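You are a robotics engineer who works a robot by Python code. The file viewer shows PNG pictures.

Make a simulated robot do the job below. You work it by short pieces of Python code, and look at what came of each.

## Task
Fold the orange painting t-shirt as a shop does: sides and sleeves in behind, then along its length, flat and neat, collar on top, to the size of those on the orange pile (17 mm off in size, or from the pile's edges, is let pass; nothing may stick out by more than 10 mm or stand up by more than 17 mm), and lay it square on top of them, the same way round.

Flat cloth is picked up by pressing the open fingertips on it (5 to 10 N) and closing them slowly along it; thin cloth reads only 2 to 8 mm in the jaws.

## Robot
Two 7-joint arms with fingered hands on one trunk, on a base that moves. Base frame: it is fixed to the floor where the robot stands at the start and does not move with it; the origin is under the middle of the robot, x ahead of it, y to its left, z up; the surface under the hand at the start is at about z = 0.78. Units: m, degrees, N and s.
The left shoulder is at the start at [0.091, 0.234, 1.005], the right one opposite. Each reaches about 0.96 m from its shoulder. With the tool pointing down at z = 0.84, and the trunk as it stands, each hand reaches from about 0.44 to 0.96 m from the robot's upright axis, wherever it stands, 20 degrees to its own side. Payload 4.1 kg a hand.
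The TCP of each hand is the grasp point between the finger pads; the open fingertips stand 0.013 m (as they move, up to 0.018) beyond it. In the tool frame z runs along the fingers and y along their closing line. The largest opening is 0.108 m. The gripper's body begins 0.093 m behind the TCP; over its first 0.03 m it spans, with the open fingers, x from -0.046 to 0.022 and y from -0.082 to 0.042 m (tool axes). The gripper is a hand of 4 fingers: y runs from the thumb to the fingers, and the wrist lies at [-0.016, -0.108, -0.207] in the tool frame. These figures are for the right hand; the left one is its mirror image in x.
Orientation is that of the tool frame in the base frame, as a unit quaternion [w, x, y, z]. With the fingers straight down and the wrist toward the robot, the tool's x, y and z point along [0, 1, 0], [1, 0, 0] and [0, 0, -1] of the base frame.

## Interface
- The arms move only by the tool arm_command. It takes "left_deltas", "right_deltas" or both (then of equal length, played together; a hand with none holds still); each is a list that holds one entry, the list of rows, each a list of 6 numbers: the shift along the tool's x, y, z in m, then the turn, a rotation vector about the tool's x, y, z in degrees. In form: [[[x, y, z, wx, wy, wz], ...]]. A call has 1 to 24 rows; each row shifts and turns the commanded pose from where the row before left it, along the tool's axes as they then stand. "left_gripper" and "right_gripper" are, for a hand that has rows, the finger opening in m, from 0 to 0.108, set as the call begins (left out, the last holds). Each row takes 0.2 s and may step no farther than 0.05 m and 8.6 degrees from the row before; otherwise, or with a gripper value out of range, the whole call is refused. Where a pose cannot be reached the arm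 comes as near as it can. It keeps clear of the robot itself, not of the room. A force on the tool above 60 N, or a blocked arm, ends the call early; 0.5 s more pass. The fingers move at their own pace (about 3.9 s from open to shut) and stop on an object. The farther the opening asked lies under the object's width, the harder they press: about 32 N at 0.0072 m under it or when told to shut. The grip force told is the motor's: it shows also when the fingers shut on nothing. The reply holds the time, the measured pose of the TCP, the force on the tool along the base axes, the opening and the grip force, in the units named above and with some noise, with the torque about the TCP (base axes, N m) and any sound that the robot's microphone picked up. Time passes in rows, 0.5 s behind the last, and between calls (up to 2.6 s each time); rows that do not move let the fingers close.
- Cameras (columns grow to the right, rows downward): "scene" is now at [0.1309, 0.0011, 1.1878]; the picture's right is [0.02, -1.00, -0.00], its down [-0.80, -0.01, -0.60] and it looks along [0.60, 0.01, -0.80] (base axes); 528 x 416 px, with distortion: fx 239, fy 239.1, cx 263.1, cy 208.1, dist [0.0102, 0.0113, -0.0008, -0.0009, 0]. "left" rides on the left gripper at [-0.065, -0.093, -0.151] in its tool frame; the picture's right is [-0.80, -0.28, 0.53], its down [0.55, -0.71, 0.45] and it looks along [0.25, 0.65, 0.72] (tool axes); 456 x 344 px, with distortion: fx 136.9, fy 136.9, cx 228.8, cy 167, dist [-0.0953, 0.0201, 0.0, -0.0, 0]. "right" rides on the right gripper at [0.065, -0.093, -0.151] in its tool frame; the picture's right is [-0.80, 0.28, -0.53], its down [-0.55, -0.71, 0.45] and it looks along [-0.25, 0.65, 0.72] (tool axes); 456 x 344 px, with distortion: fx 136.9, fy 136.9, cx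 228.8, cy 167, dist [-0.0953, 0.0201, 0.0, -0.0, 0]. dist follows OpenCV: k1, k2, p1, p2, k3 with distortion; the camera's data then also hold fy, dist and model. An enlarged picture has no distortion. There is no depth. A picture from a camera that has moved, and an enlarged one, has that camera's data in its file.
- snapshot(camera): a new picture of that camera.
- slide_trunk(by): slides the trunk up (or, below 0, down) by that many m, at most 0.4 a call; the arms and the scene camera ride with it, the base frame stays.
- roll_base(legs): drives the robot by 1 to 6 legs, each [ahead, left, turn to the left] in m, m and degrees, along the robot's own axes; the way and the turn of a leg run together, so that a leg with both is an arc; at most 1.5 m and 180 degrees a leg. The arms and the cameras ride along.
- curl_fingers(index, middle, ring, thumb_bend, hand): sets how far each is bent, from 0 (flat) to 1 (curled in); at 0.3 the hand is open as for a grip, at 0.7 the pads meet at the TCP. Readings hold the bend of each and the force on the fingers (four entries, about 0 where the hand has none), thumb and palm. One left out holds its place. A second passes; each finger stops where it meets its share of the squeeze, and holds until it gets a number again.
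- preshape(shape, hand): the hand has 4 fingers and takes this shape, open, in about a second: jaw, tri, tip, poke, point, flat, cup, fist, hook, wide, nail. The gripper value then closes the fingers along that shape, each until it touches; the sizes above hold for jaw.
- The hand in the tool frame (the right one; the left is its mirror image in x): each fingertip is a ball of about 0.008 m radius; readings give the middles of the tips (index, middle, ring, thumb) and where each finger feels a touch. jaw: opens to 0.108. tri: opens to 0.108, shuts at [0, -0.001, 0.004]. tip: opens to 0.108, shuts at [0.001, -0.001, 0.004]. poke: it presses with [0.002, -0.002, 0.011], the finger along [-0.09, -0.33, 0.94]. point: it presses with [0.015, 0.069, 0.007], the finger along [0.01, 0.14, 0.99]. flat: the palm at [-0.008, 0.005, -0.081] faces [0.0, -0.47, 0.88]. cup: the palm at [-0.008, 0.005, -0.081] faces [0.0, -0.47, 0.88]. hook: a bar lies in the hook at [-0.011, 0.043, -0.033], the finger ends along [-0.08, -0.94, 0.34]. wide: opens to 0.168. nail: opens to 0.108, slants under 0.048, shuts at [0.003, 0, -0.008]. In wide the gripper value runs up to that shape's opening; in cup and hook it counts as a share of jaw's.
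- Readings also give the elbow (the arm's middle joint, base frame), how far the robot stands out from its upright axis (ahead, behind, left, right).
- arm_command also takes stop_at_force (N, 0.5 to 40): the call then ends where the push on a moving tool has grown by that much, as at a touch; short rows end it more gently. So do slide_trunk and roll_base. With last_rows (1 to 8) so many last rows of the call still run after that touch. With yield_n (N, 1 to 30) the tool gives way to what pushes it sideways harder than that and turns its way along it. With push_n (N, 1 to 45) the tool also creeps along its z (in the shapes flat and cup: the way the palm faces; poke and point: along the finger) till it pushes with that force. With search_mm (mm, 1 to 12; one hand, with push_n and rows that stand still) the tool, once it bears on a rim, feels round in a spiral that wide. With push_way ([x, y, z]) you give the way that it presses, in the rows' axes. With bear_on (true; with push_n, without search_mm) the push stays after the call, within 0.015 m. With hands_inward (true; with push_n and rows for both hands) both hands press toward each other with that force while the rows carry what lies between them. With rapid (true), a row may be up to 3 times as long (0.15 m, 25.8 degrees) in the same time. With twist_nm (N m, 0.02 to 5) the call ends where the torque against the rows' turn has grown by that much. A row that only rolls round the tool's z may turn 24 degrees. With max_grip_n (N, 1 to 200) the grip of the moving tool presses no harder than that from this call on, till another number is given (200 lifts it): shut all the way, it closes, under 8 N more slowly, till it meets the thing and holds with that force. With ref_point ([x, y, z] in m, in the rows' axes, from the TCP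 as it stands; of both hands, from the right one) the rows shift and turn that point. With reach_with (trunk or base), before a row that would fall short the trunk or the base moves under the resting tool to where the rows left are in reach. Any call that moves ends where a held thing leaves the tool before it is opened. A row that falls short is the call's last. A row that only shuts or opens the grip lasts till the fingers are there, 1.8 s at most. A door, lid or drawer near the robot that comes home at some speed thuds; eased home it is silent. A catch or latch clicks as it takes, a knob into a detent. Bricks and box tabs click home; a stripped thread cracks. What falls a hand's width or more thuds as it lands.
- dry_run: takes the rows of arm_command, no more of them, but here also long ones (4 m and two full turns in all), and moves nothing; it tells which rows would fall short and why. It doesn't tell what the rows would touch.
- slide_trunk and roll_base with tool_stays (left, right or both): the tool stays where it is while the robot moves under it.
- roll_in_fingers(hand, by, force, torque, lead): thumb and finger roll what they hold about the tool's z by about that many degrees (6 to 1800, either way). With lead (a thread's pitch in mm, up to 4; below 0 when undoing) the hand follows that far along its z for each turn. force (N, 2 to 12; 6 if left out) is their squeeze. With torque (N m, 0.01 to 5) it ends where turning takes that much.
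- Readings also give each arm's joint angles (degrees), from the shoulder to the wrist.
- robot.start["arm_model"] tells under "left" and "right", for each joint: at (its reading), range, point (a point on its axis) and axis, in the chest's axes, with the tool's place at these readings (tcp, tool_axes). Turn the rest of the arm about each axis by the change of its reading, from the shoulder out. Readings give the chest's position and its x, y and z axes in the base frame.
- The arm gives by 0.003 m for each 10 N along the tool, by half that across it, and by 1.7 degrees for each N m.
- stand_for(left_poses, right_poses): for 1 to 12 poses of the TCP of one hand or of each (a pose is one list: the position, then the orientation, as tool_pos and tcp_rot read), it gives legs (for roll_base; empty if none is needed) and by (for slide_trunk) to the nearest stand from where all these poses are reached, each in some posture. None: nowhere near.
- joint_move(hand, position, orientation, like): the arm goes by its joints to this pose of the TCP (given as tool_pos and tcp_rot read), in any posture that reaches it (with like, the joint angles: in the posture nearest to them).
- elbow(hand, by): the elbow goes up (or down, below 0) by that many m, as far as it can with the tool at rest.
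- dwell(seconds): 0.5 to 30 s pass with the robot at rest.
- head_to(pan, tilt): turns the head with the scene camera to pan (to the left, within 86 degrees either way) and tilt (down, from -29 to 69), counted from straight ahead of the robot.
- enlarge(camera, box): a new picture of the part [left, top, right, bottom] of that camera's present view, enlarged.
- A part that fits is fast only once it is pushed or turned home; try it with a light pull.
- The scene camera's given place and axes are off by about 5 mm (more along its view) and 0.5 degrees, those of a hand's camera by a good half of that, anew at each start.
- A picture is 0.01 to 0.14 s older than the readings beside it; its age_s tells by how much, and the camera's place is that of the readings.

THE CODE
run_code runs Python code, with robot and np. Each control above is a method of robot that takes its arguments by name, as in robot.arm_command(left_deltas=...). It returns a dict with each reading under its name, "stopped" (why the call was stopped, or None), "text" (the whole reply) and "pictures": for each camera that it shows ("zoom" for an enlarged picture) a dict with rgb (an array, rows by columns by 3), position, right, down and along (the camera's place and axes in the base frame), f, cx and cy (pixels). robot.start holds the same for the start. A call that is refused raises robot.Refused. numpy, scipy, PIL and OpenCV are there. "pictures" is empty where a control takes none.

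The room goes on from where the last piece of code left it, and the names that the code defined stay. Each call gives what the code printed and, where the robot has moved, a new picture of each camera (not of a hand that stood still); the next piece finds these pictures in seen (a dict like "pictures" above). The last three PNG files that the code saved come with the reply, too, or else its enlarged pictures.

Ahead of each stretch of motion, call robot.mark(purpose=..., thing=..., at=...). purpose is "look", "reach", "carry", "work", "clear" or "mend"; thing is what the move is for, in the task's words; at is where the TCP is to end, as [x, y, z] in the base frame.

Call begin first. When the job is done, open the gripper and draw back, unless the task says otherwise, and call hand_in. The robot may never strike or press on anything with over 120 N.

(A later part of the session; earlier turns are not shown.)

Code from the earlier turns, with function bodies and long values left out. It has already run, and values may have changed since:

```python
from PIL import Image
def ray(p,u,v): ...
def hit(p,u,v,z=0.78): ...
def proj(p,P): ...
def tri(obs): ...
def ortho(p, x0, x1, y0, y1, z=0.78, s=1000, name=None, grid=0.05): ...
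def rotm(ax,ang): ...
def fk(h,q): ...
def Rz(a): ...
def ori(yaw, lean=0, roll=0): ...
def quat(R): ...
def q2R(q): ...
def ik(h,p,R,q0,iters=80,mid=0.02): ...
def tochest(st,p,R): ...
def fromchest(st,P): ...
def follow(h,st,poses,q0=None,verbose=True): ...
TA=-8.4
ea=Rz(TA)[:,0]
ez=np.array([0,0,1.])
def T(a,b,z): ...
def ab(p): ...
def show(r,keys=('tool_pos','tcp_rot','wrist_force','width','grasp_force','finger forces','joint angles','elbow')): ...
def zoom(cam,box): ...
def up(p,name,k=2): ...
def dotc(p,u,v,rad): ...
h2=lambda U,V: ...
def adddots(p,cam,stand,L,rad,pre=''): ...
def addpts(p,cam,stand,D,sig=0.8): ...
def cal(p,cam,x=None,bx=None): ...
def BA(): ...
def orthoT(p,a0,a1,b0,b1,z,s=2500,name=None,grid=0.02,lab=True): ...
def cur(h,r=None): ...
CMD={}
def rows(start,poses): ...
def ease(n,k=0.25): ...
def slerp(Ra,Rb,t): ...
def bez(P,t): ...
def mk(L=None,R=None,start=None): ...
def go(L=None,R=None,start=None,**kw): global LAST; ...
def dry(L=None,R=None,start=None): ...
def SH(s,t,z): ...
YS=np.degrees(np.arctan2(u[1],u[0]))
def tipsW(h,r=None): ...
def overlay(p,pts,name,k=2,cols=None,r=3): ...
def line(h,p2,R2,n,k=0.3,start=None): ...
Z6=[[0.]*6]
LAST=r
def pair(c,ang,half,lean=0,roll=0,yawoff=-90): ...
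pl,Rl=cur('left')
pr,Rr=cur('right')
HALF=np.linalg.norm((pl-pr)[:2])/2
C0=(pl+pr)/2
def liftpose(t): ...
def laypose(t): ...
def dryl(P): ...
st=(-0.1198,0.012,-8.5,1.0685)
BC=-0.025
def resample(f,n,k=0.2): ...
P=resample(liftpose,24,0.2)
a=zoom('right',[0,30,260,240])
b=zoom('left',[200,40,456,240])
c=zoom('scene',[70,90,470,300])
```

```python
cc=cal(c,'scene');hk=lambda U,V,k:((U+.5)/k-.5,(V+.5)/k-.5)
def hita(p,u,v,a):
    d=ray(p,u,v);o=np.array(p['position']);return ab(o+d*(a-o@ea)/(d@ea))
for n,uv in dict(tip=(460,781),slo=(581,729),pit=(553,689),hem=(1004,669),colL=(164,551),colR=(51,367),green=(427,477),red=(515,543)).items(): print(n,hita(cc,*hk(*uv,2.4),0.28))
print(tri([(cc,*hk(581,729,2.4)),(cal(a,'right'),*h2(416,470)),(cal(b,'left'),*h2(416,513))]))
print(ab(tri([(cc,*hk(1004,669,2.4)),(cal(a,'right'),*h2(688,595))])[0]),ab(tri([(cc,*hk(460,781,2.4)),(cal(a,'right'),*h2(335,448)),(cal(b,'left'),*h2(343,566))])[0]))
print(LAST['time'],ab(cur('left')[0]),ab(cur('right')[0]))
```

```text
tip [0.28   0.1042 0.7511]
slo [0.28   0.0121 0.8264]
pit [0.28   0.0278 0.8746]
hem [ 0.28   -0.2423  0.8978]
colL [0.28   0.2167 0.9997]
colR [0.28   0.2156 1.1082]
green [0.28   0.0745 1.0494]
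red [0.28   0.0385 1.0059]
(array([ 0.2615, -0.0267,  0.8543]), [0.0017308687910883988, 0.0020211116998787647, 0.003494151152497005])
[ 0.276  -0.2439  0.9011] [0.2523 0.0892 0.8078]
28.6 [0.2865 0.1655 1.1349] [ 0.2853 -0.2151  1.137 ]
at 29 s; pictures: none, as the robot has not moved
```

```python
from scipy.interpolate import PchipInterpolator
HALF=0.1895
kt=[0,0.07,0.55,0.8,1]
fa=PchipInterpolator(kt,[0.286,0.302,0.470,0.567,0.655]);fz=PchipInterpolator(kt,[1.136,1.11,0.935,0.846,0.803])
def laypose(t): return pair(T(float(fa(t)),BC,float(fz(t))),TA+90,HALF,lean=12+15*t)
P=resample(laypose,24,0.15)
rr=robot.dry_run(**mk([p[0] for p in P],[p[1] for p in P]));print(rr['text'])
if 'every row is in reach' in rr['text']:
    robot.mark(purpose='work',thing='orange painting t-shirt',at=P[-1][1][0].tolist())
    r=go([p[0] for p in P],[p[1] for p in P])
    up(zoom('left',[200,40,456,300]),'left.png');up(zoom('right',[0,40,260,300]),'right.png');up(zoom('scene',[150,150,400,300]),'a.png')
```

```text
every row is in reach
left fingertips at the last pose, as now bent (base frame): [[0.672, 0.06, 0.797], [0.675, 0.083, 0.799], [0.676, 0.096, 0.804], [0.661, 0.07, 0.805]]
right fingertips at the last pose, as now bent (base frame): [[0.62, -0.297, 0.798], [0.614, -0.321, 0.801], [0.611, -0.333, 0.806], [0.613, -0.304, 0.804]]
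t 35.1 stopped None base [-0.1198, 0.012, -8.5] chest [-0.1121, 0.0075, 1.0685]
left {'tool_pos': [0.6728, 0.0695, 0.8029], 'tcp_rot': [-0.175, 0.735, 0.637, -0.152], 'wrist_force': [-2.6, 1.8, 0.1], 'width': 0.0, 'grasp_force': 31.7, 'finger forces': [0.0, 0.0, 0.1, 0.0, 0.0, 0.2], 'joint angles': [77.0, 35.7, -67.9, 64.4, 76.4, -81.0, 43.6], 'elbow': [0.384, 0.284, 1.044]}
right {'tool_pos': [0.618, -0.3075, 0.8038], 'tcp_rot': [-0.175, 0.736, 0.636, -0.151], 'wrist_force': [-1.2, -2.2, 1.7], 'width': 0.0, 'grasp_force': 31.6, 'finger forces': [0.0, 0.1, 0.1, 0.1, 0.1, 0.0], 'joint angles': [85.3, 37.8, -89.5, 38.1, -78.2, 70.7, -163.6], 'elbow': [0.287, -0.3971, 1.09]}
  >> left joints allow a turn about the tool's z of: [50.0, -50.0]
  >> right joints allow a turn about the tool's z of: [50.0, 0.0]
left off mm [ 0.8  2.4 -0.1] deg [-0.1 -0.2  0.2]
right off mm [1.4 0.4 0.8] deg [-0.  -0.3  0.1]
at 37 s; pictures: scene, right, left, left.png, right.png, a.png
```

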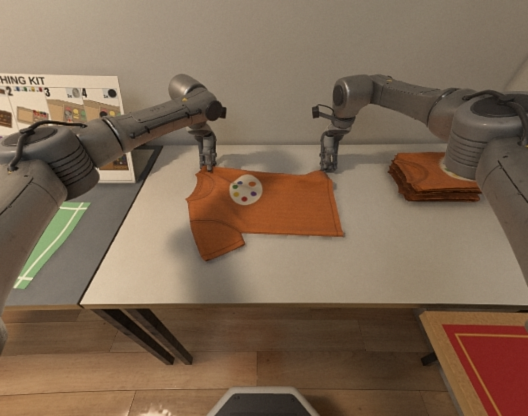

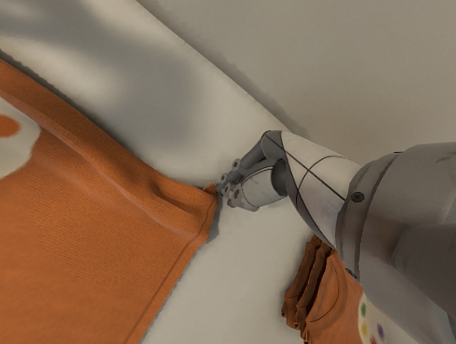

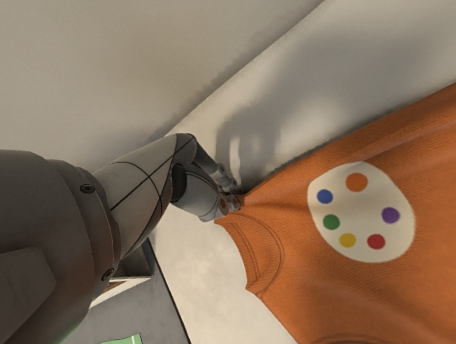

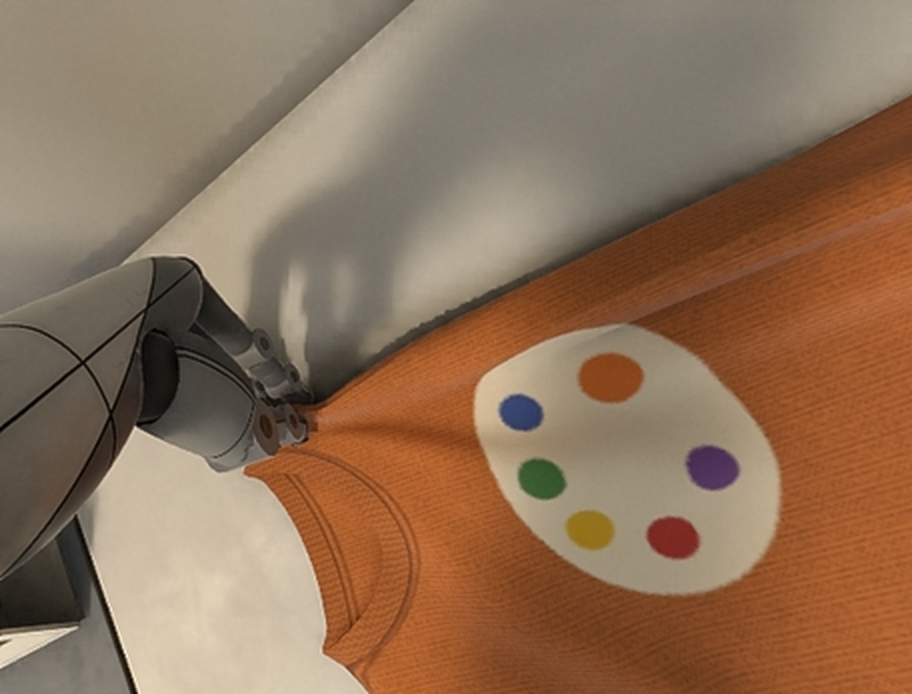

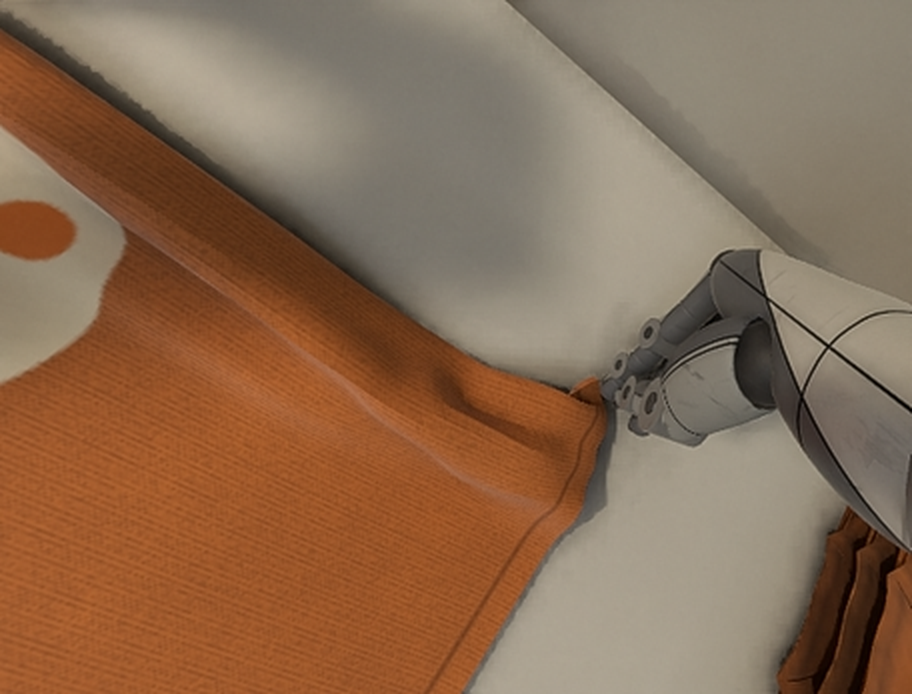

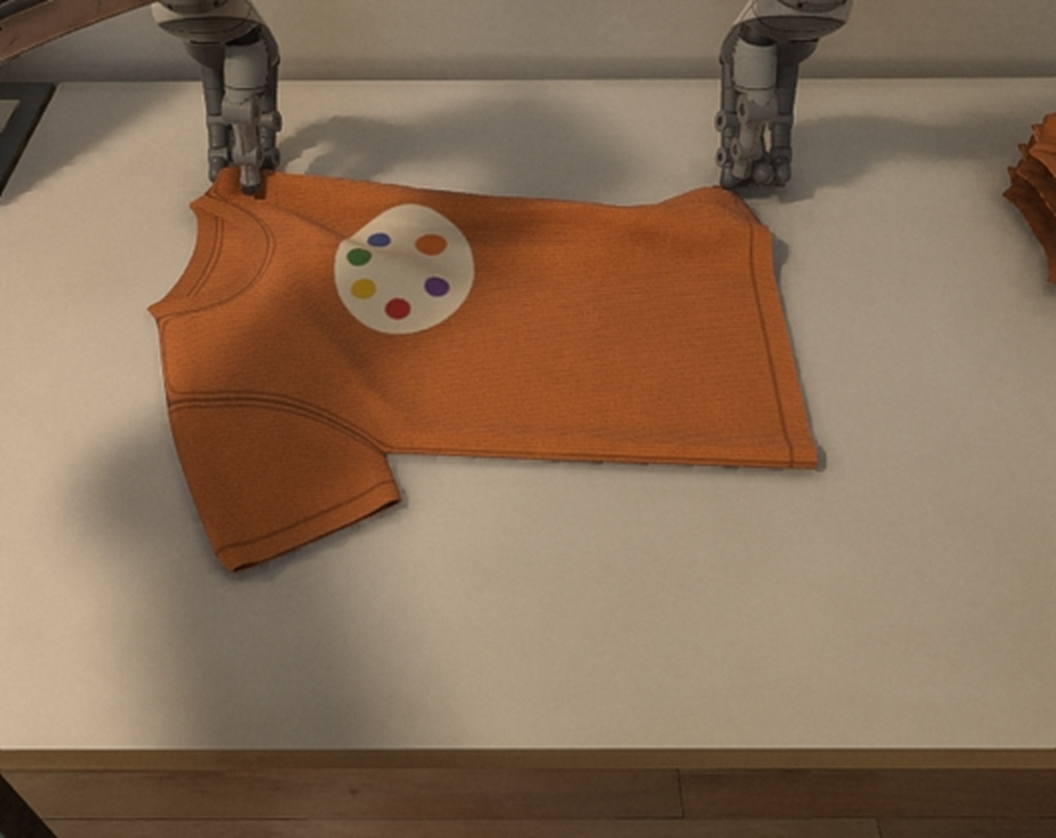

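```python
S4=dict(seen)
zr=zoom('right',[170,160,250,250]);up(zr,'right.png')
zs=zoom('scene',[285,150,355,205]);up(zs,'a.png')
zs2=zoom('scene',[180,160,360,270])
orthoT(cal(zs2,'scene'),0.28,0.70,-0.30,0.26,0.784,2000,'b.png',grid=0.05)
print(LAST['right_fingertips'],LAST['left_fingertips'])
```

```text
[[0.0107, 0.0051, 0.0047], [-0.0112, -0.0095, -0.002], [-0.0274, -0.0005, 0.0001], [0.0027, 0.0023, 0.0001]] [[-0.0098, 0.0026, 0.0045], [0.0142, 0.0022, 0.0033], [0.0266, -0.0005, -0.0004], [-0.0011, -0.0104, 0.0046]]
at 40 s; pictures: right.png, a.png, b.png
```

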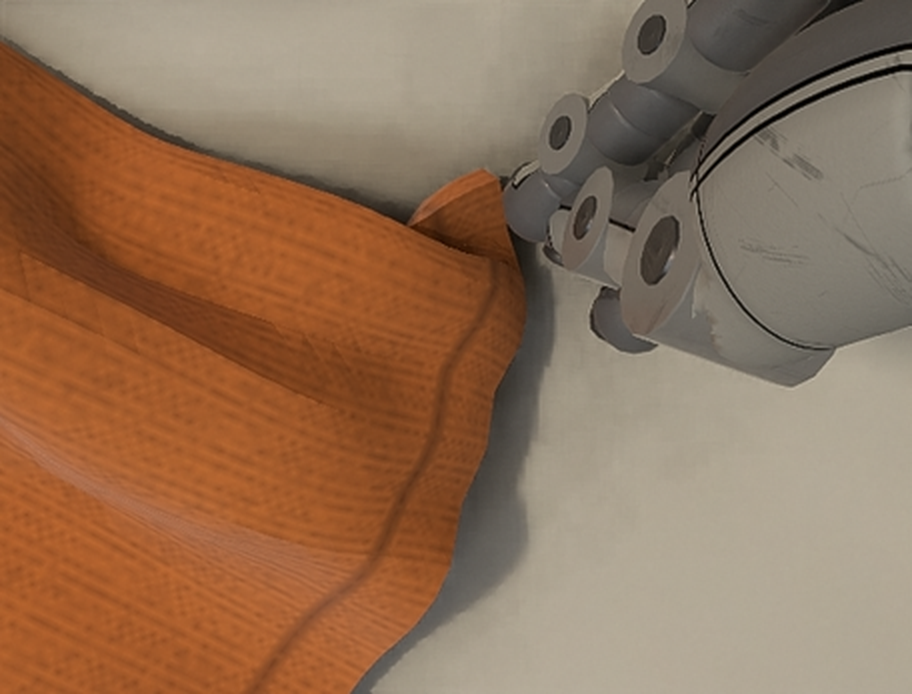

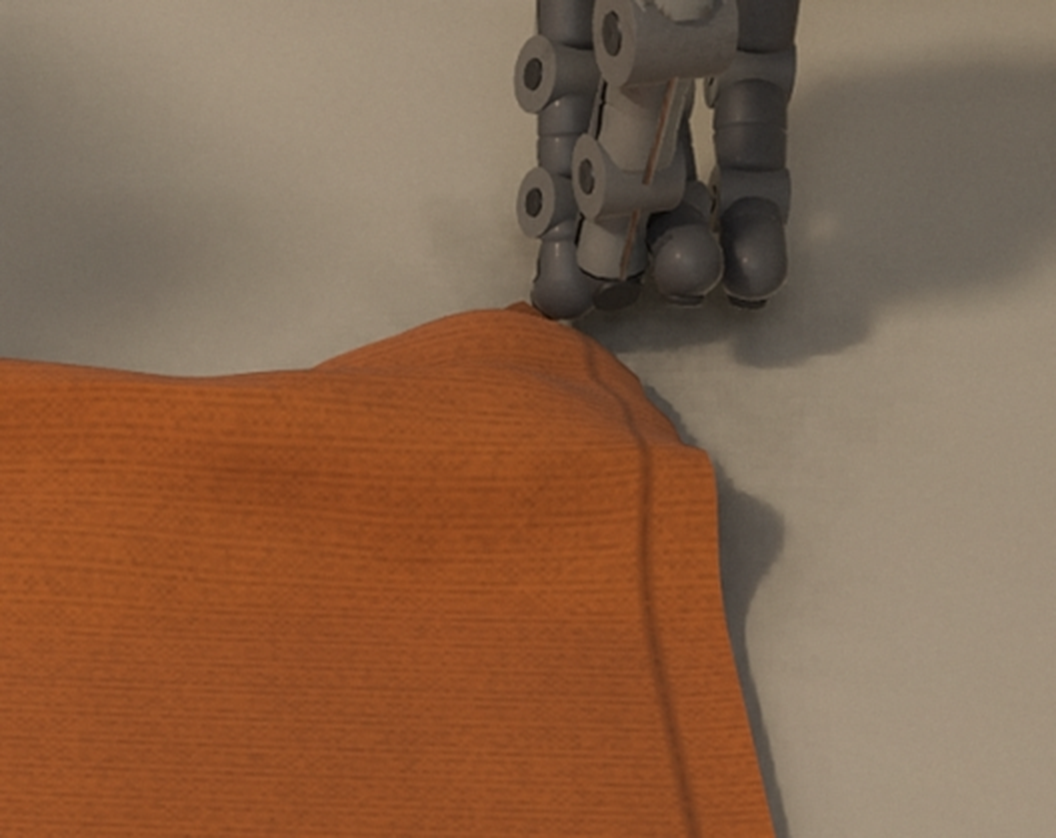

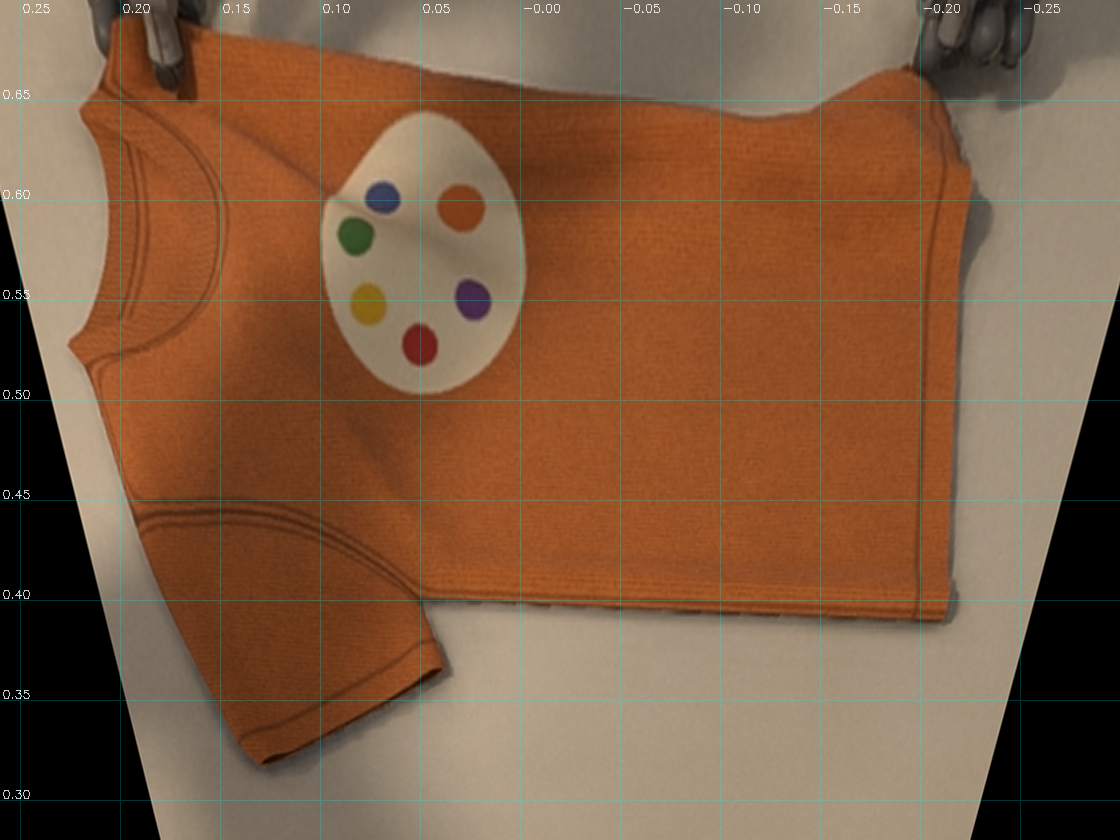

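```python
def dens(P,n=400):
    P=np.array(P,float);s=np.r_[0,np.cumsum(np.linalg.norm(np.diff(P,axis=0),axis=1))];t=np.linspace(0,s[-1],n);return np.stack([np.interp(t,s,P[:,0]),np.interp(t,s,P[:,1])],1)
cr=cal(zr,'right');cs=cal(zs,'scene')
ER=[(352,692),(385,650),(430,603),(448,572),(460,520),(485,455),(497,390),(520,350),(526,300),(517,255),(505,215),(499,180),(487,170)]
ES=dens([(778,837),(750,720),(728,630),(717,540),(715,470),(708,450),(685,443),(660,410),(630,368),(590,332),(560,320),(524,301)],150)
for e in ER:
    res=[tri([(cr,*h2(*e)),(cs,*h2(*s))]) for s in ES];d=np.array([x[1][0] for x in res]);i=d.argmin()
    print(e,ES[i].round(),ab(res[i][0]),round(d[i]*1000,1))
print(ab(tri([(cr,*h2(487,170)),(cs,*h2(524,301))])[0]))
print([ab(x) for x in tipsW('right')])
up(zoom('right',[120,130,240,260]),'right.png');up(zoom('left',[225,100,400,215]),'left.png')
```

```text
(352, 692) [720. 561.] [ 0.5695 -0.2172  0.7944] 0.0
(385, 650) [716. 522.] [ 0.5784 -0.2178  0.7969] 0.0
(430, 603) [715. 471.] [ 0.5893 -0.2189  0.8013] 0.2
(448, 572) [715. 471.] [ 0.594  -0.2206  0.7974] 0.2
(460, 520) [717. 526.] [ 0.5986 -0.2255  0.7782] 0.0
(485, 455) [745. 699.] [ 0.6039 -0.244   0.7229] 0.0
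(497, 390) [653. 401.] [ 0.6243 -0.2143  0.7911] 0.1
(520, 350) [651. 397.] [ 0.6325 -0.2163  0.7854] 0.1
(526, 300) [622. 361.] [ 0.6413 -0.2111  0.7885] 0.1
(517, 255) [586. 330.] [ 0.6476 -0.2039  0.7918] 0.1
(505, 215) [554. 317.] [ 0.6529 -0.1979  0.7913] 0.1
(499, 180) [532. 305.] [ 0.658  -0.1937  0.7906] 0.1
(487, 170) [524. 301.] [ 0.6582 -0.1912  0.7914] 0.9
[ 0.6582 -0.1912  0.7914]
[array([ 0.6587, -0.2032,  0.7973]), array([ 0.6487, -0.2251,  0.8099]), array([ 0.6558, -0.2413,  0.8039]), array([ 0.6583, -0.2112,  0.8027])]
at 43 s; pictures: right.png, left.png
```

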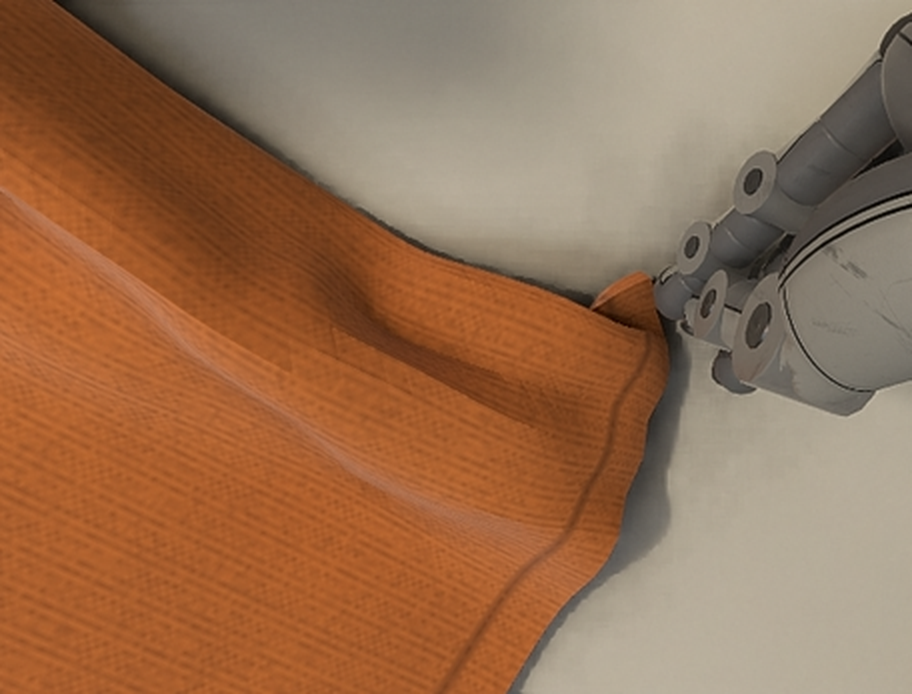

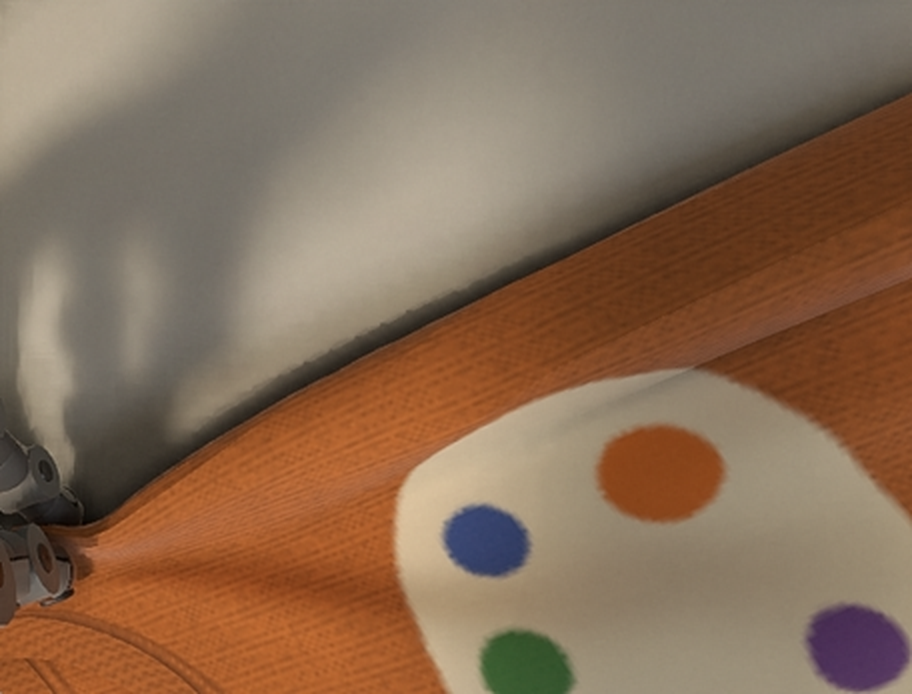

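```python
pr,Rr=cur('right');tgt=T(0.655,-0.295,0.825);Rt=ori(TA-5,0,-32)
R=[(bez([pr,T(0.657,-0.25,0.825),tgt],t),slerp(Rr,Rt,t)) for t in ease(9,0.3)]
L=[cur('left')]*9
rr=robot.dry_run(**mk(L,R));print(rr['text'])
if 'every row is in reach' in rr['text']:
    robot.mark(purpose='mend',thing='orange painting t-shirt',at=tgt.tolist())
    r=go(L,R,right_gripper=0.035,max_grip_n=10)
    print(r['left_fingertips'])
    c0=proj(seen['right'] if False else r['pictures']['right'],T(0.61,-0.2,0.79))[0];print(c0)
    zr=zoom('right',[c0[0]-55,c0[1]-45,c0[0]+55,c0[1]+45]);up(zr,'right.png')
```

```text
every row is in reach
left fingertips at the last pose, as now bent (base frame): [[0.672, 0.06, 0.797], [0.675, 0.083, 0.799], [0.676, 0.096, 0.804], [0.661, 0.07, 0.805]]
right fingertips at the last pose, as now bent (base frame): [[0.612, -0.376, 0.827], [0.594, -0.395, 0.821], [0.599, -0.409, 0.811], [0.608, -0.385, 0.827]]
t 48.4 stopped None base [-0.1198, 0.012, -8.5] chest [-0.1127, 0.0069, 1.0694]
left {'tool_pos': [0.6726, 0.0688, 0.803], 'tcp_rot': [-0.176, 0.735, 0.637, -0.151], 'wrist_force': [-0.9, 3.2, 1.7], 'width': 0.0, 'grasp_force': 10.7, 'finger forces': [0.1, 0.0, 0.1, 0.0, 0.0, 0.0], 'joint angles': [77.0, 35.6, -68.0, 64.2, 76.4, -80.9, 43.5], 'elbow': [0.384, 0.283, 1.044]}
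right {'tool_pos': [0.6044, -0.3862, 0.8255], 'tcp_rot': [-0.172, 0.755, 0.596, 0.215], 'wrist_force': [0.4, 0.9, 1.3], 'width': 0.0351, 'grasp_force': 0.2, 'finger forces': [0.1, 0.0, 0.1, 0.0, 0.0, 0.1], 'joint angles': [64.7, 65.2, -73.4, 69.4, -69.3, 31.0, -159.5], 'elbow': [0.148, -0.557, 1.054]}
  >> left joints allow a turn about the tool's z of: [50.0, -50.0]
  >> right joints allow a turn about the tool's z of: [110.0, 0.0]
left off mm [-0.2 -0.7  0.1] deg [ 0.2 -0.  -0. ]
right off mm [-0.5  1.3  0.5] deg [-0.   0.2  0. ]
[[-0.0094, 0.0019, 0.0042], [0.0099, 0.0022, 0.0037], [0.0267, 0.0001, 0.0001], [0.0004, -0.0122, 0.0038]]
Traceback (most recent call last):
  File "code28", line 10, in <module>
    c0=proj(seen['right'] if False else r['pictures']['right'],T(0.61,-0.2,0.79))[0];print(c0)
                                        ~~~~~~~~~~~~~^^^^^^^^^
KeyError: 'right'
at 48 s; pictures: scene, right
```

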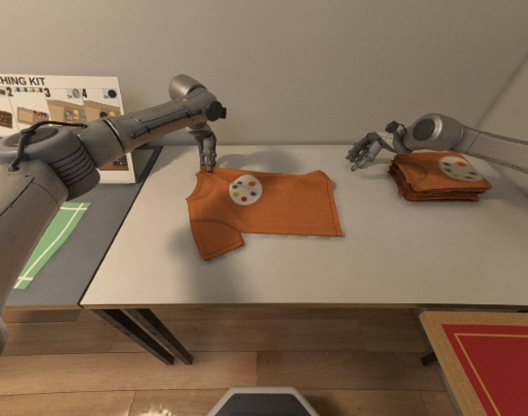

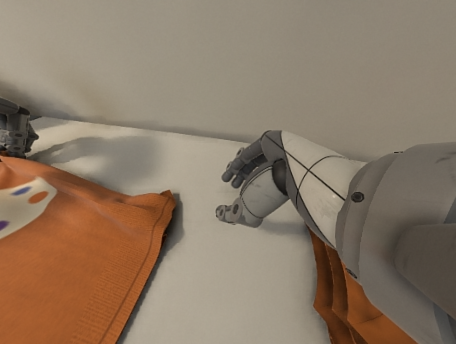

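```python
S5=dict(seen)
zr=zoom('right',[110,175,200,265]);up(zr,'right.png',2.5)
zr2=zoom('right',[0,120,200,280]);up(zr2,'b.png',2.3)
zs=zoom('scene',[285,155,355,210]);up(zs,'a.png')
```

```text
at 48 s; pictures: right.png, b.png, a.png
```

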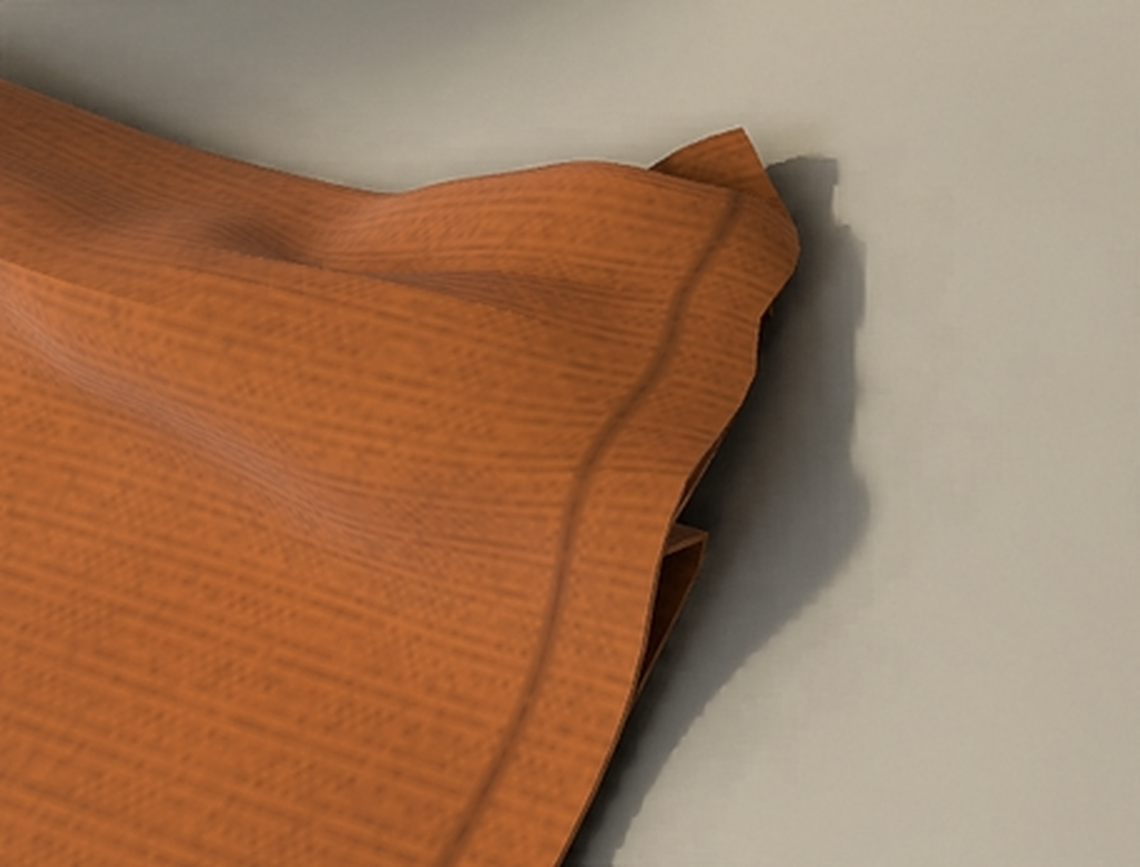

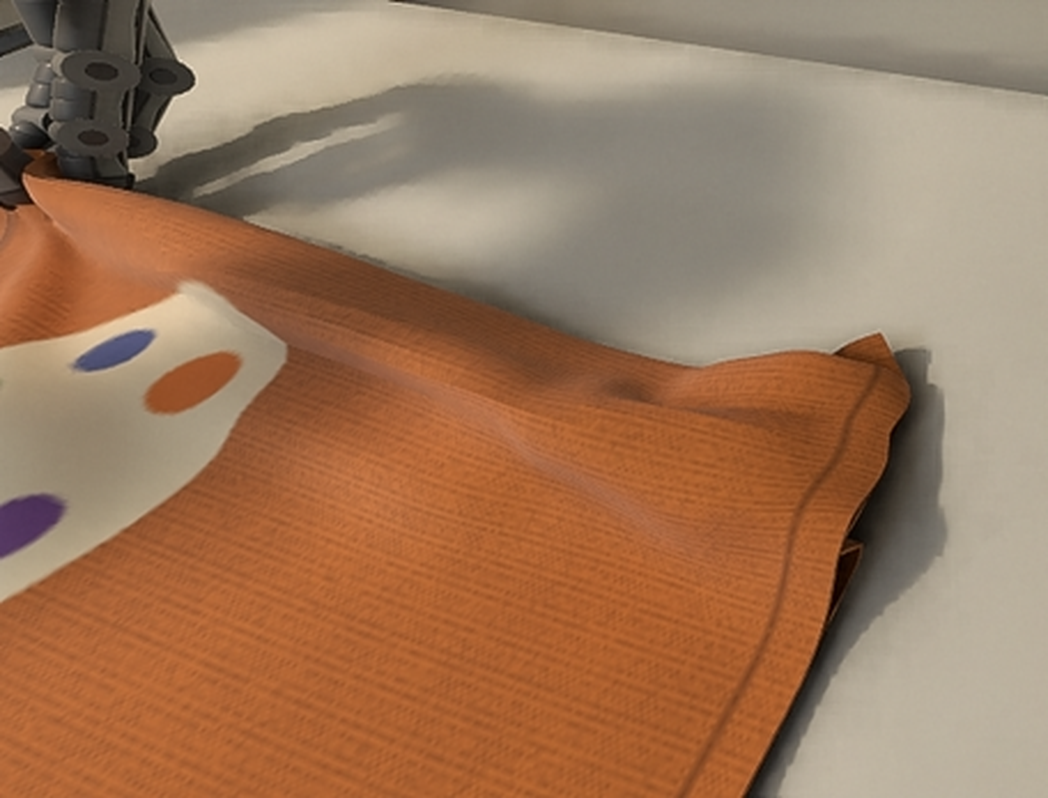

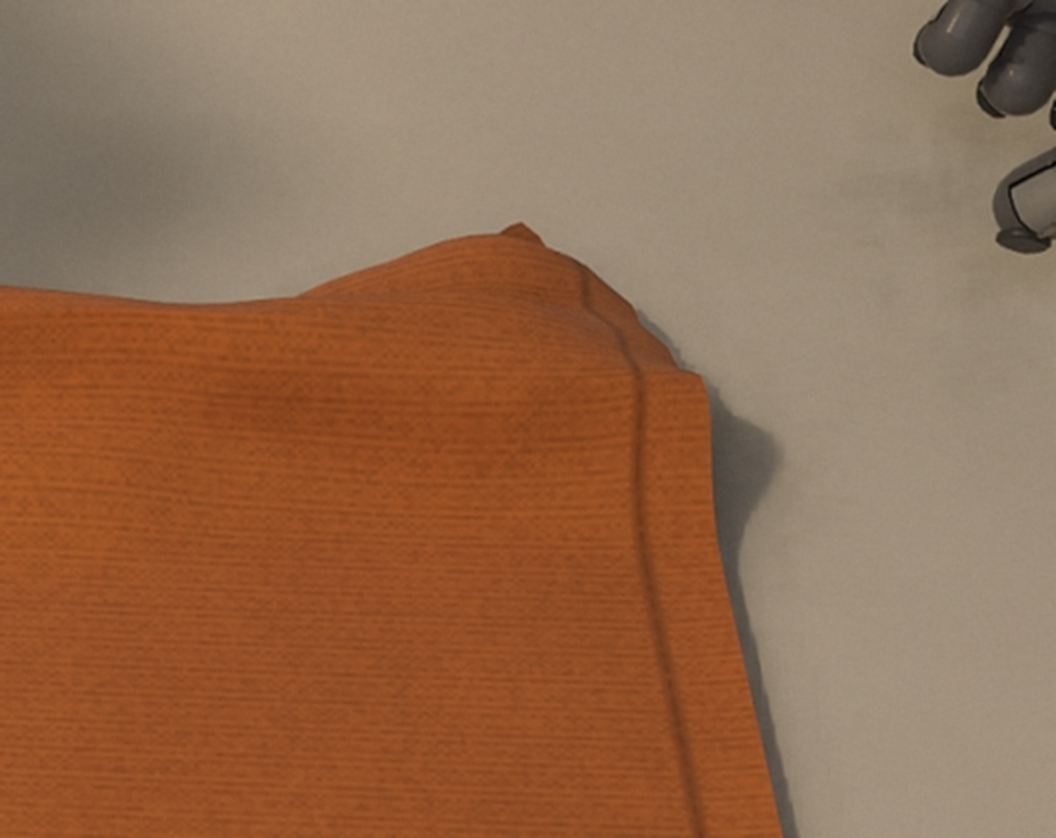

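```python
def spl(pts,ts):
    pts=np.array(pts,float);s=np.r_[0,np.cumsum(np.linalg.norm(np.diff(pts,axis=0),axis=1))];s/=s[-1]
    return PchipInterpolator(s,pts)(ts)
pl,Rl=cur('left');pr,Rr=cur('right')
hL=T(0.482,0.174,0.822);hR=T(0.468,-0.186,0.822);Rg=ori(TA-2.2,-0.8)
up0=[(pl+ez*0.0015*(i+1),Rl) for i in range(4)]
p1=up0[-1][0];ts=ease(16,0.3)
L=up0+[(p,slerp(Rl,Rg,np.clip((t-0.12)/0.8,0,1))) for p,t in zip(spl([p1,p1-Rl[:,2]*0.04,T(0.62,0.168,0.875),T(0.52,0.173,0.86),hL],ts),ts)]
ts=ease(20,0.3)
R=[(bez([pr,T(0.62,-0.27,0.88),T(0.47,-0.19,0.88),hR],t),slerp(Rr,Rg,min(1,t*1.15))) for t in ts]
rr=robot.dry_run(**mk(L,R));print(rr['text'])
if 'every row is in reach' in rr['text']:
    robot.mark(purpose='mend',thing='orange painting t-shirt',at=hR.tolist())
    r=go(L,R,left_gripper=0.031,right_gripper=0.031)
    print(r['left_fingertips'],r['right_fingertips'])
```

```text
every row is in reach
left fingertips at the last pose, as now bent (base frame): [[0.502, 0.092, 0.819], [0.507, 0.112, 0.819], [0.507, 0.129, 0.823], [0.491, 0.105, 0.819]]
right fingertips at the last pose, as now bent (base frame): [[0.462, -0.249, 0.817], [0.459, -0.267, 0.818], [0.457, -0.285, 0.822], [0.41, -0.25, 0.818]]
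t 53.5 stopped None base [-0.1198, 0.012, -8.5] chest [-0.1138, 0.0082, 1.069]
left {'tool_pos': [0.5019, 0.1027, 0.8229], 'tcp_rot': [0.005, 0.769, 0.639, 0.003], 'wrist_force': [-1.1, 1.4, 2.6], 'width': 0.0307, 'grasp_force': 0.1, 'finger forces': [0.0, 0.0, 0.0, 0.0, 0.0, 0.1], 'joint angles': [59.7, 62.2, -68.4, 130.5, 38.8, -79.1, 82.9], 'elbow': [0.299, 0.468, 1.023]}
right {'tool_pos': [0.4358, -0.2527, 0.821], 'tcp_rot': [0.007, 0.769, 0.639, 0.005], 'wrist_force': [0.3, -0.6, 1.2], 'width': 0.0325, 'grasp_force': 0.0, 'finger forces': [0.0, 0.0, 0.0, 0.1, 0.1, 0.0], 'joint angles': [89.5, 64.0, -91.0, 116.6, -125.0, 65.0, -93.9], 'elbow': [0.185, -0.521, 1.163]}
  >> left joints allow a turn about the tool's z of: [240.0, -90.0]
  >> right joints allow a turn about the tool's z of: [300.0, -40.0]
left off mm [-0.3  1.   0.9] deg [-0.1  0.2  0. ]
right off mm [-0.  -0.3 -1. ] deg [-0.1 -0.2  0. ]
[[-0.009, 0.0226, 0.0036], [0.0102, 0.0231, 0.0052], [0.0269, 0.0233, 0.0007], [0.0023, -0.0238, 0.0026]] [[0.0094, 0.0225, 0.0044], [-0.0103, 0.0227, 0.0037], [-0.0269, 0.0229, -0.0004], [-0.0009, -0.0241, 0.0033]]
at 54 s; pictures: scene, right, left
```

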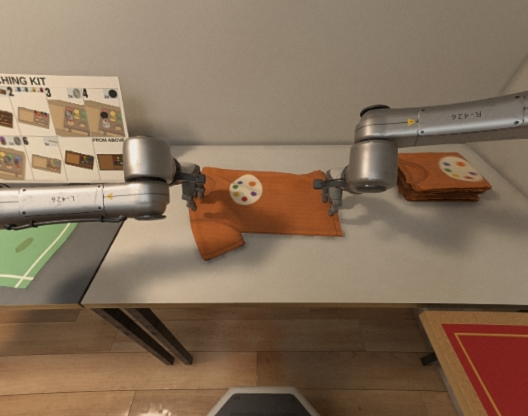

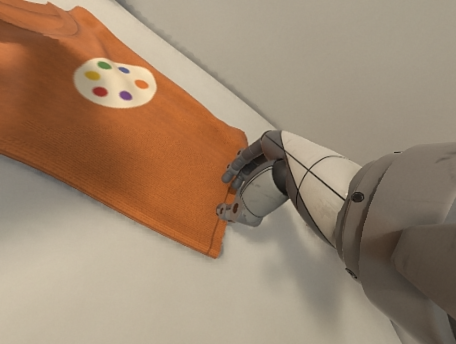

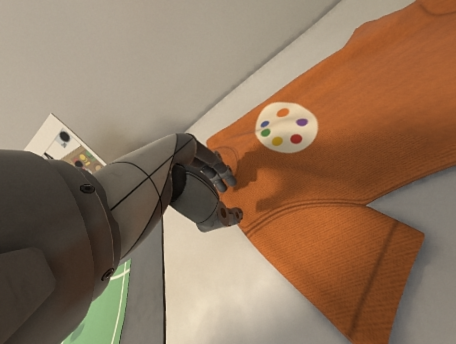

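```python
S6=dict(seen)
zs=cal(zoom('scene',[180,155,360,270]),'scene');zl=cal(zoom('left',[200,90,440,344]),'left');zr=cal(zoom('right',[120,110,280,280]),'right')
A=orthoT(zl,0.28,0.68,0.0,0.26,0.784,2400,None,0.02);B=orthoT(zr,0.28,0.68,-0.26,0.0,0.784,2400,None,0.02)
Image.fromarray(np.hstack([A,B])).save('b.png')
orthoT(zs,0.28,0.70,-0.30,0.26,0.784,2000,'a.png',grid=0.05)
tp=tipsW('left');ld=tp.copy();ld[:,2]=0.784;overlay(zl,list(ld),'left.png')
print([ab(x) for x in tipsW('left')],[ab(x) for x in tipsW('right')])
```

```text
[array([0.5038, 0.1651, 0.8196]), array([0.505 , 0.1842, 0.8179]), array([0.5058, 0.2009, 0.8224]), array([0.4578, 0.1781, 0.82  ])] [array([ 0.4909, -0.1778,  0.817 ]), array([ 0.4904, -0.1975,  0.8177]), array([ 0.4899, -0.2141,  0.8218]), array([ 0.444 , -0.1863,  0.8173])]
at 54 s; pictures: b.png, a.png, left.png
```

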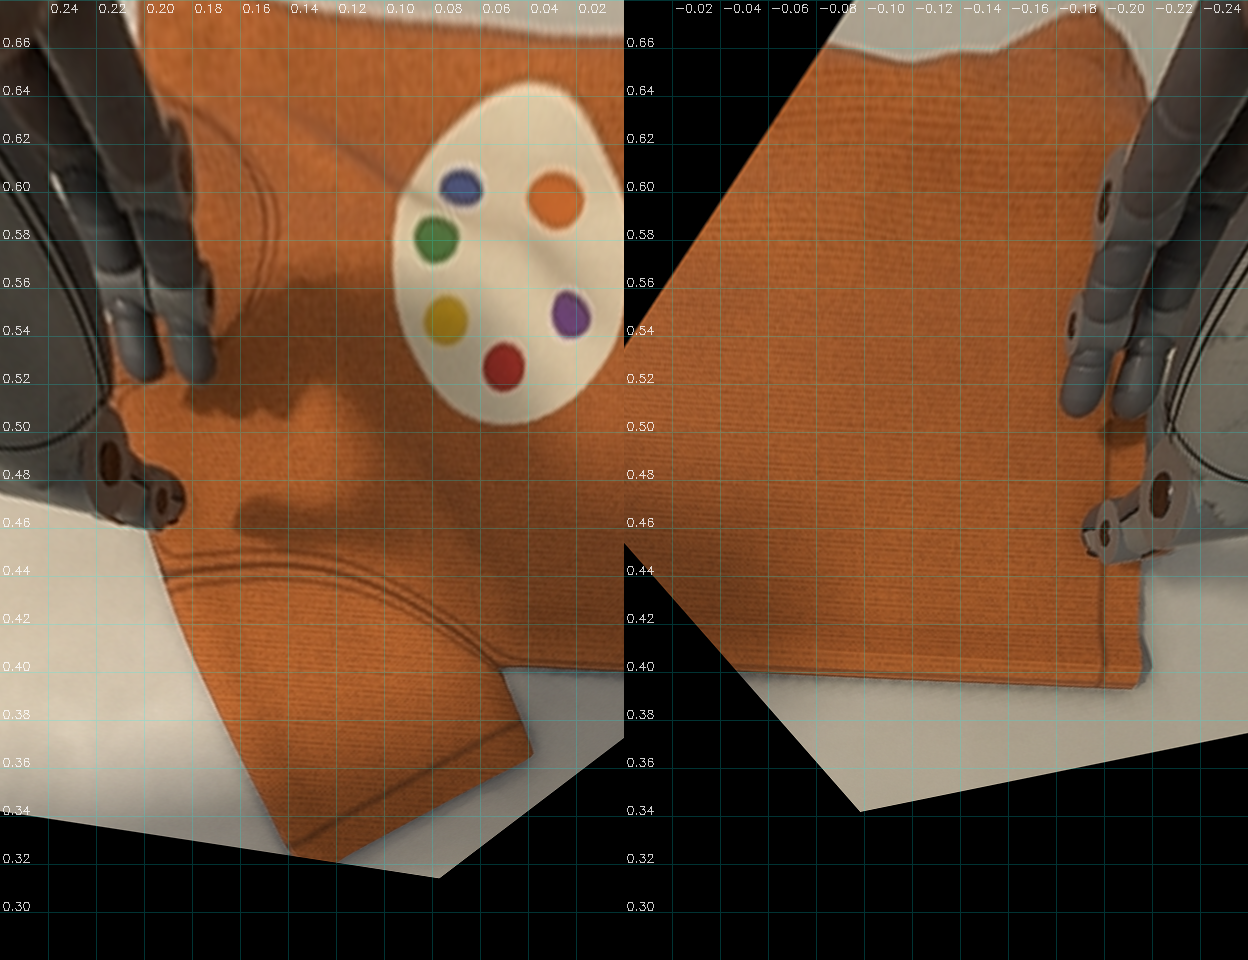

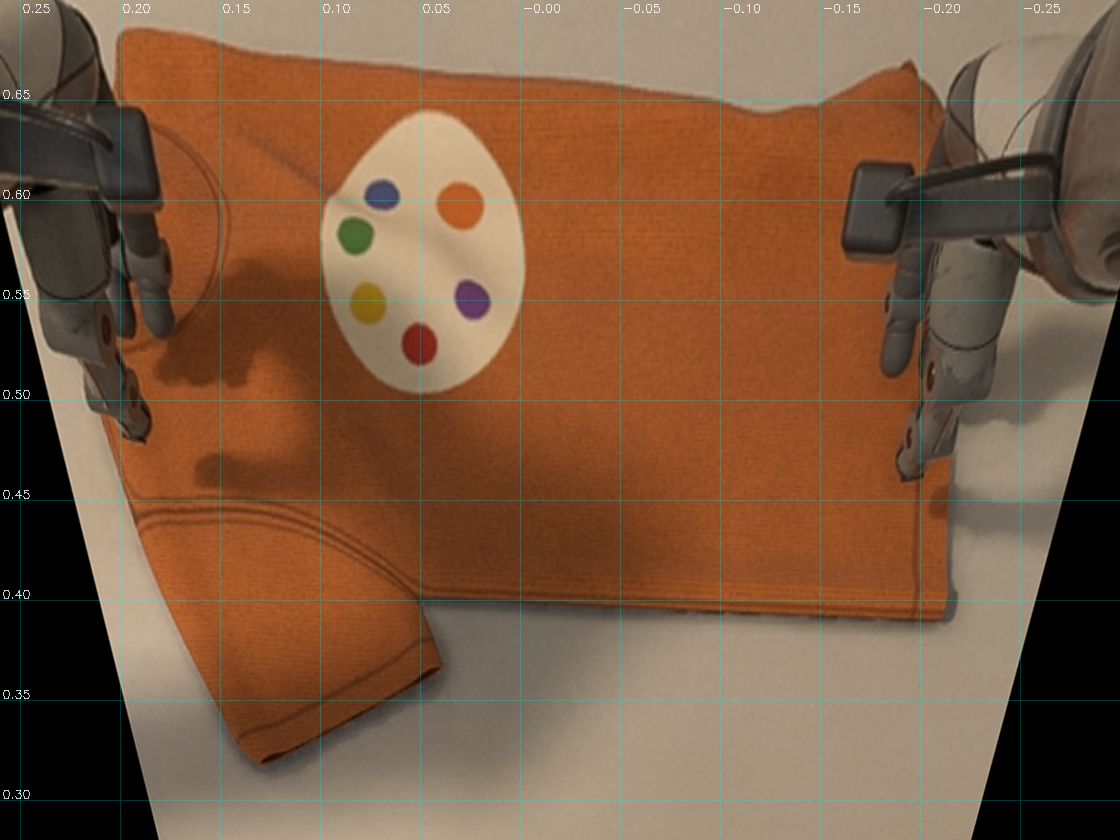

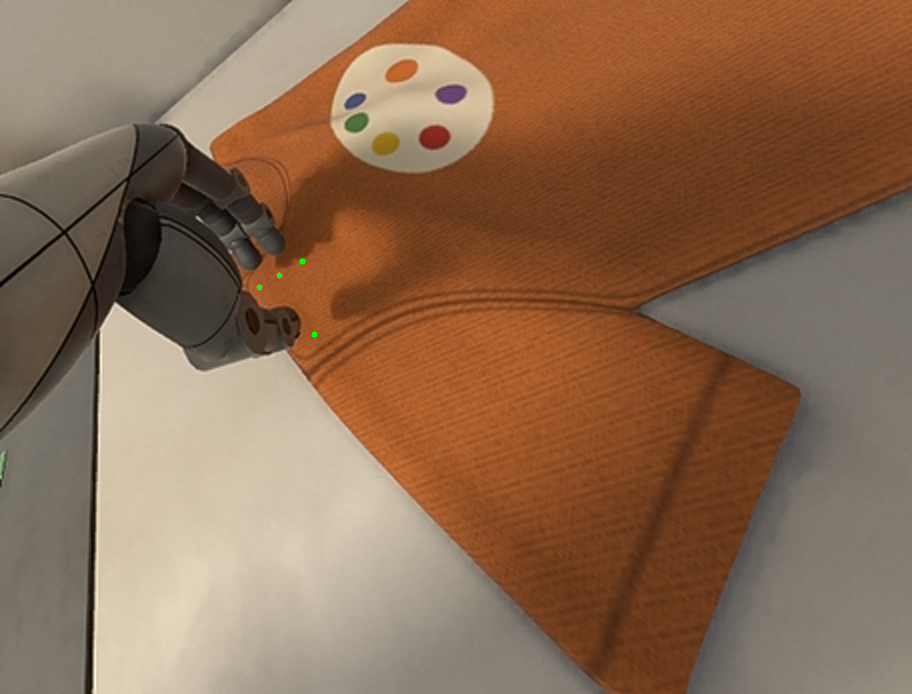

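```python
gL=T(0.485,0.179,0.7985);gR=T(0.472,-0.182,0.7985)
robot.mark(purpose='reach',thing='orange painting t-shirt',at=gR.tolist())
r=go(line('left',gL,Rg,4),line('right',gR,Rg,4))
r=robot.arm_command(left_deltas=[Z6*6],right_deltas=[Z6*6],push_n=7);LAST=r;show(r,('tool_pos','wrist_force','width'))
robot.mark(purpose='work',thing='orange painting t-shirt',at=gR.tolist())
r=robot.arm_command(left_deltas=[Z6*8],right_deltas=[Z6*8],left_gripper=0.0,right_gripper=0.0,push_n=7,max_grip_n=10);LAST=r;show(r,('tool_pos','wrist_force','width','grasp_force'))
print(r['left_fingertips'],r['right_fingertips'])
up(zoom('right',[150,150,260,250]),'right.png');up(zoom('left',[200,150,310,250]),'left.png');up(zoom('scene',[180,155,360,270]),'a.png')
```

```text
t 54.9 stopped None base [-0.1198, 0.012, -8.5] chest [-0.1137, 0.0082, 1.069]
left {'tool_pos': [0.5055, 0.1066, 0.7977], 'tcp_rot': [0.004, 0.769, 0.639, 0.002], 'wrist_force': [-0.1, 2.7, 3.1], 'width': 0.0307, 'grasp_force': 0.1, 'finger forces': [0.0, 0.0, 0.0, 0.0, 0.1, 0.0], 'joint angles': [57.1, 61.5, -69.5, 128.7, 35.5, -77.1, 82.5], 'elbow': [0.295, 0.47, 1.008]}
right {'tool_pos': [0.4407, -0.2494, 0.7986], 'tcp_rot': [0.007, 0.769, 0.639, 0.005], 'wrist_force': [0.2, 0.2, 0.9], 'width': 0.0325, 'grasp_force': 0.0, 'finger forces': [0.0, 0.0, 0.1, 0.0, 0.0, 0.1], 'joint angles': [87.4, 61.9, -91.4, 115.2, -127.8, 64.5, -92.5], 'elbow': [0.194, -0.516, 1.149]}
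  >> left joints allow a turn about the tool's z of: [240.0, -90.0]
  >> right joints allow a turn about the tool's z of: [300.0, -40.0]
left off mm [-0.4  0.4 -0.8] deg [-0.1  0.3  0. ]
right off mm [ 0.4 -0.4  0.1] deg [-0.1 -0.2  0. ]
t 56.6 stopped None base [-0.1198, 0.012, -8.5] chest [-0.1149, 0.0084, 1.0692]
left {'tool_pos': [0.5056, 0.1062, 0.7939], 'wrist_force': [0.0, 2.3, 6.6], 'width': 0.0307}
right {'tool_pos': [0.4408, -0.2493, 0.7954], 'wrist_force': [0.4, -2.0, 7.8], 'width': 0.0302}
  >> left joints allow a turn about the tool's z of: [240.0, -90.0]
  >> right joints allow a turn about the tool's z of: [300.0, -40.0]
t 60.7 stopped None base [-0.1197, 0.012, -8.5] chest [-0.1151, 0.0084, 1.0691]
left {'tool_pos': [0.506, 0.1057, 0.7947], 'wrist_force': [0.2, 0.3, 7.2], 'width': 0.0, 'grasp_force': 10.1}
right {'tool_pos': [0.4401, -0.2487, 0.7954], 'wrist_force': [-0.5, -1.2, 7.7], 'width': 0.0, 'grasp_force': 10.3}
  >> left joints allow a turn about the tool's z of: [240.0, -90.0]
  >> right joints allow a turn about the tool's z of: [300.0, -40.0]
[[-0.0091, 0.002, 0.0038], [0.0107, 0.003, 0.0049], [0.027, 0.0006, 0.0015], [0.0003, -0.0108, 0.0046]] [[0.01, 0.0029, 0.0047], [-0.0092, 0.0041, 0.005], [-0.027, 0.0, -0.0003], [0.0012, -0.0095, 0.0028]]
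at 61 s; pictures: scene, right, left, right.png, left.png, a.png
```

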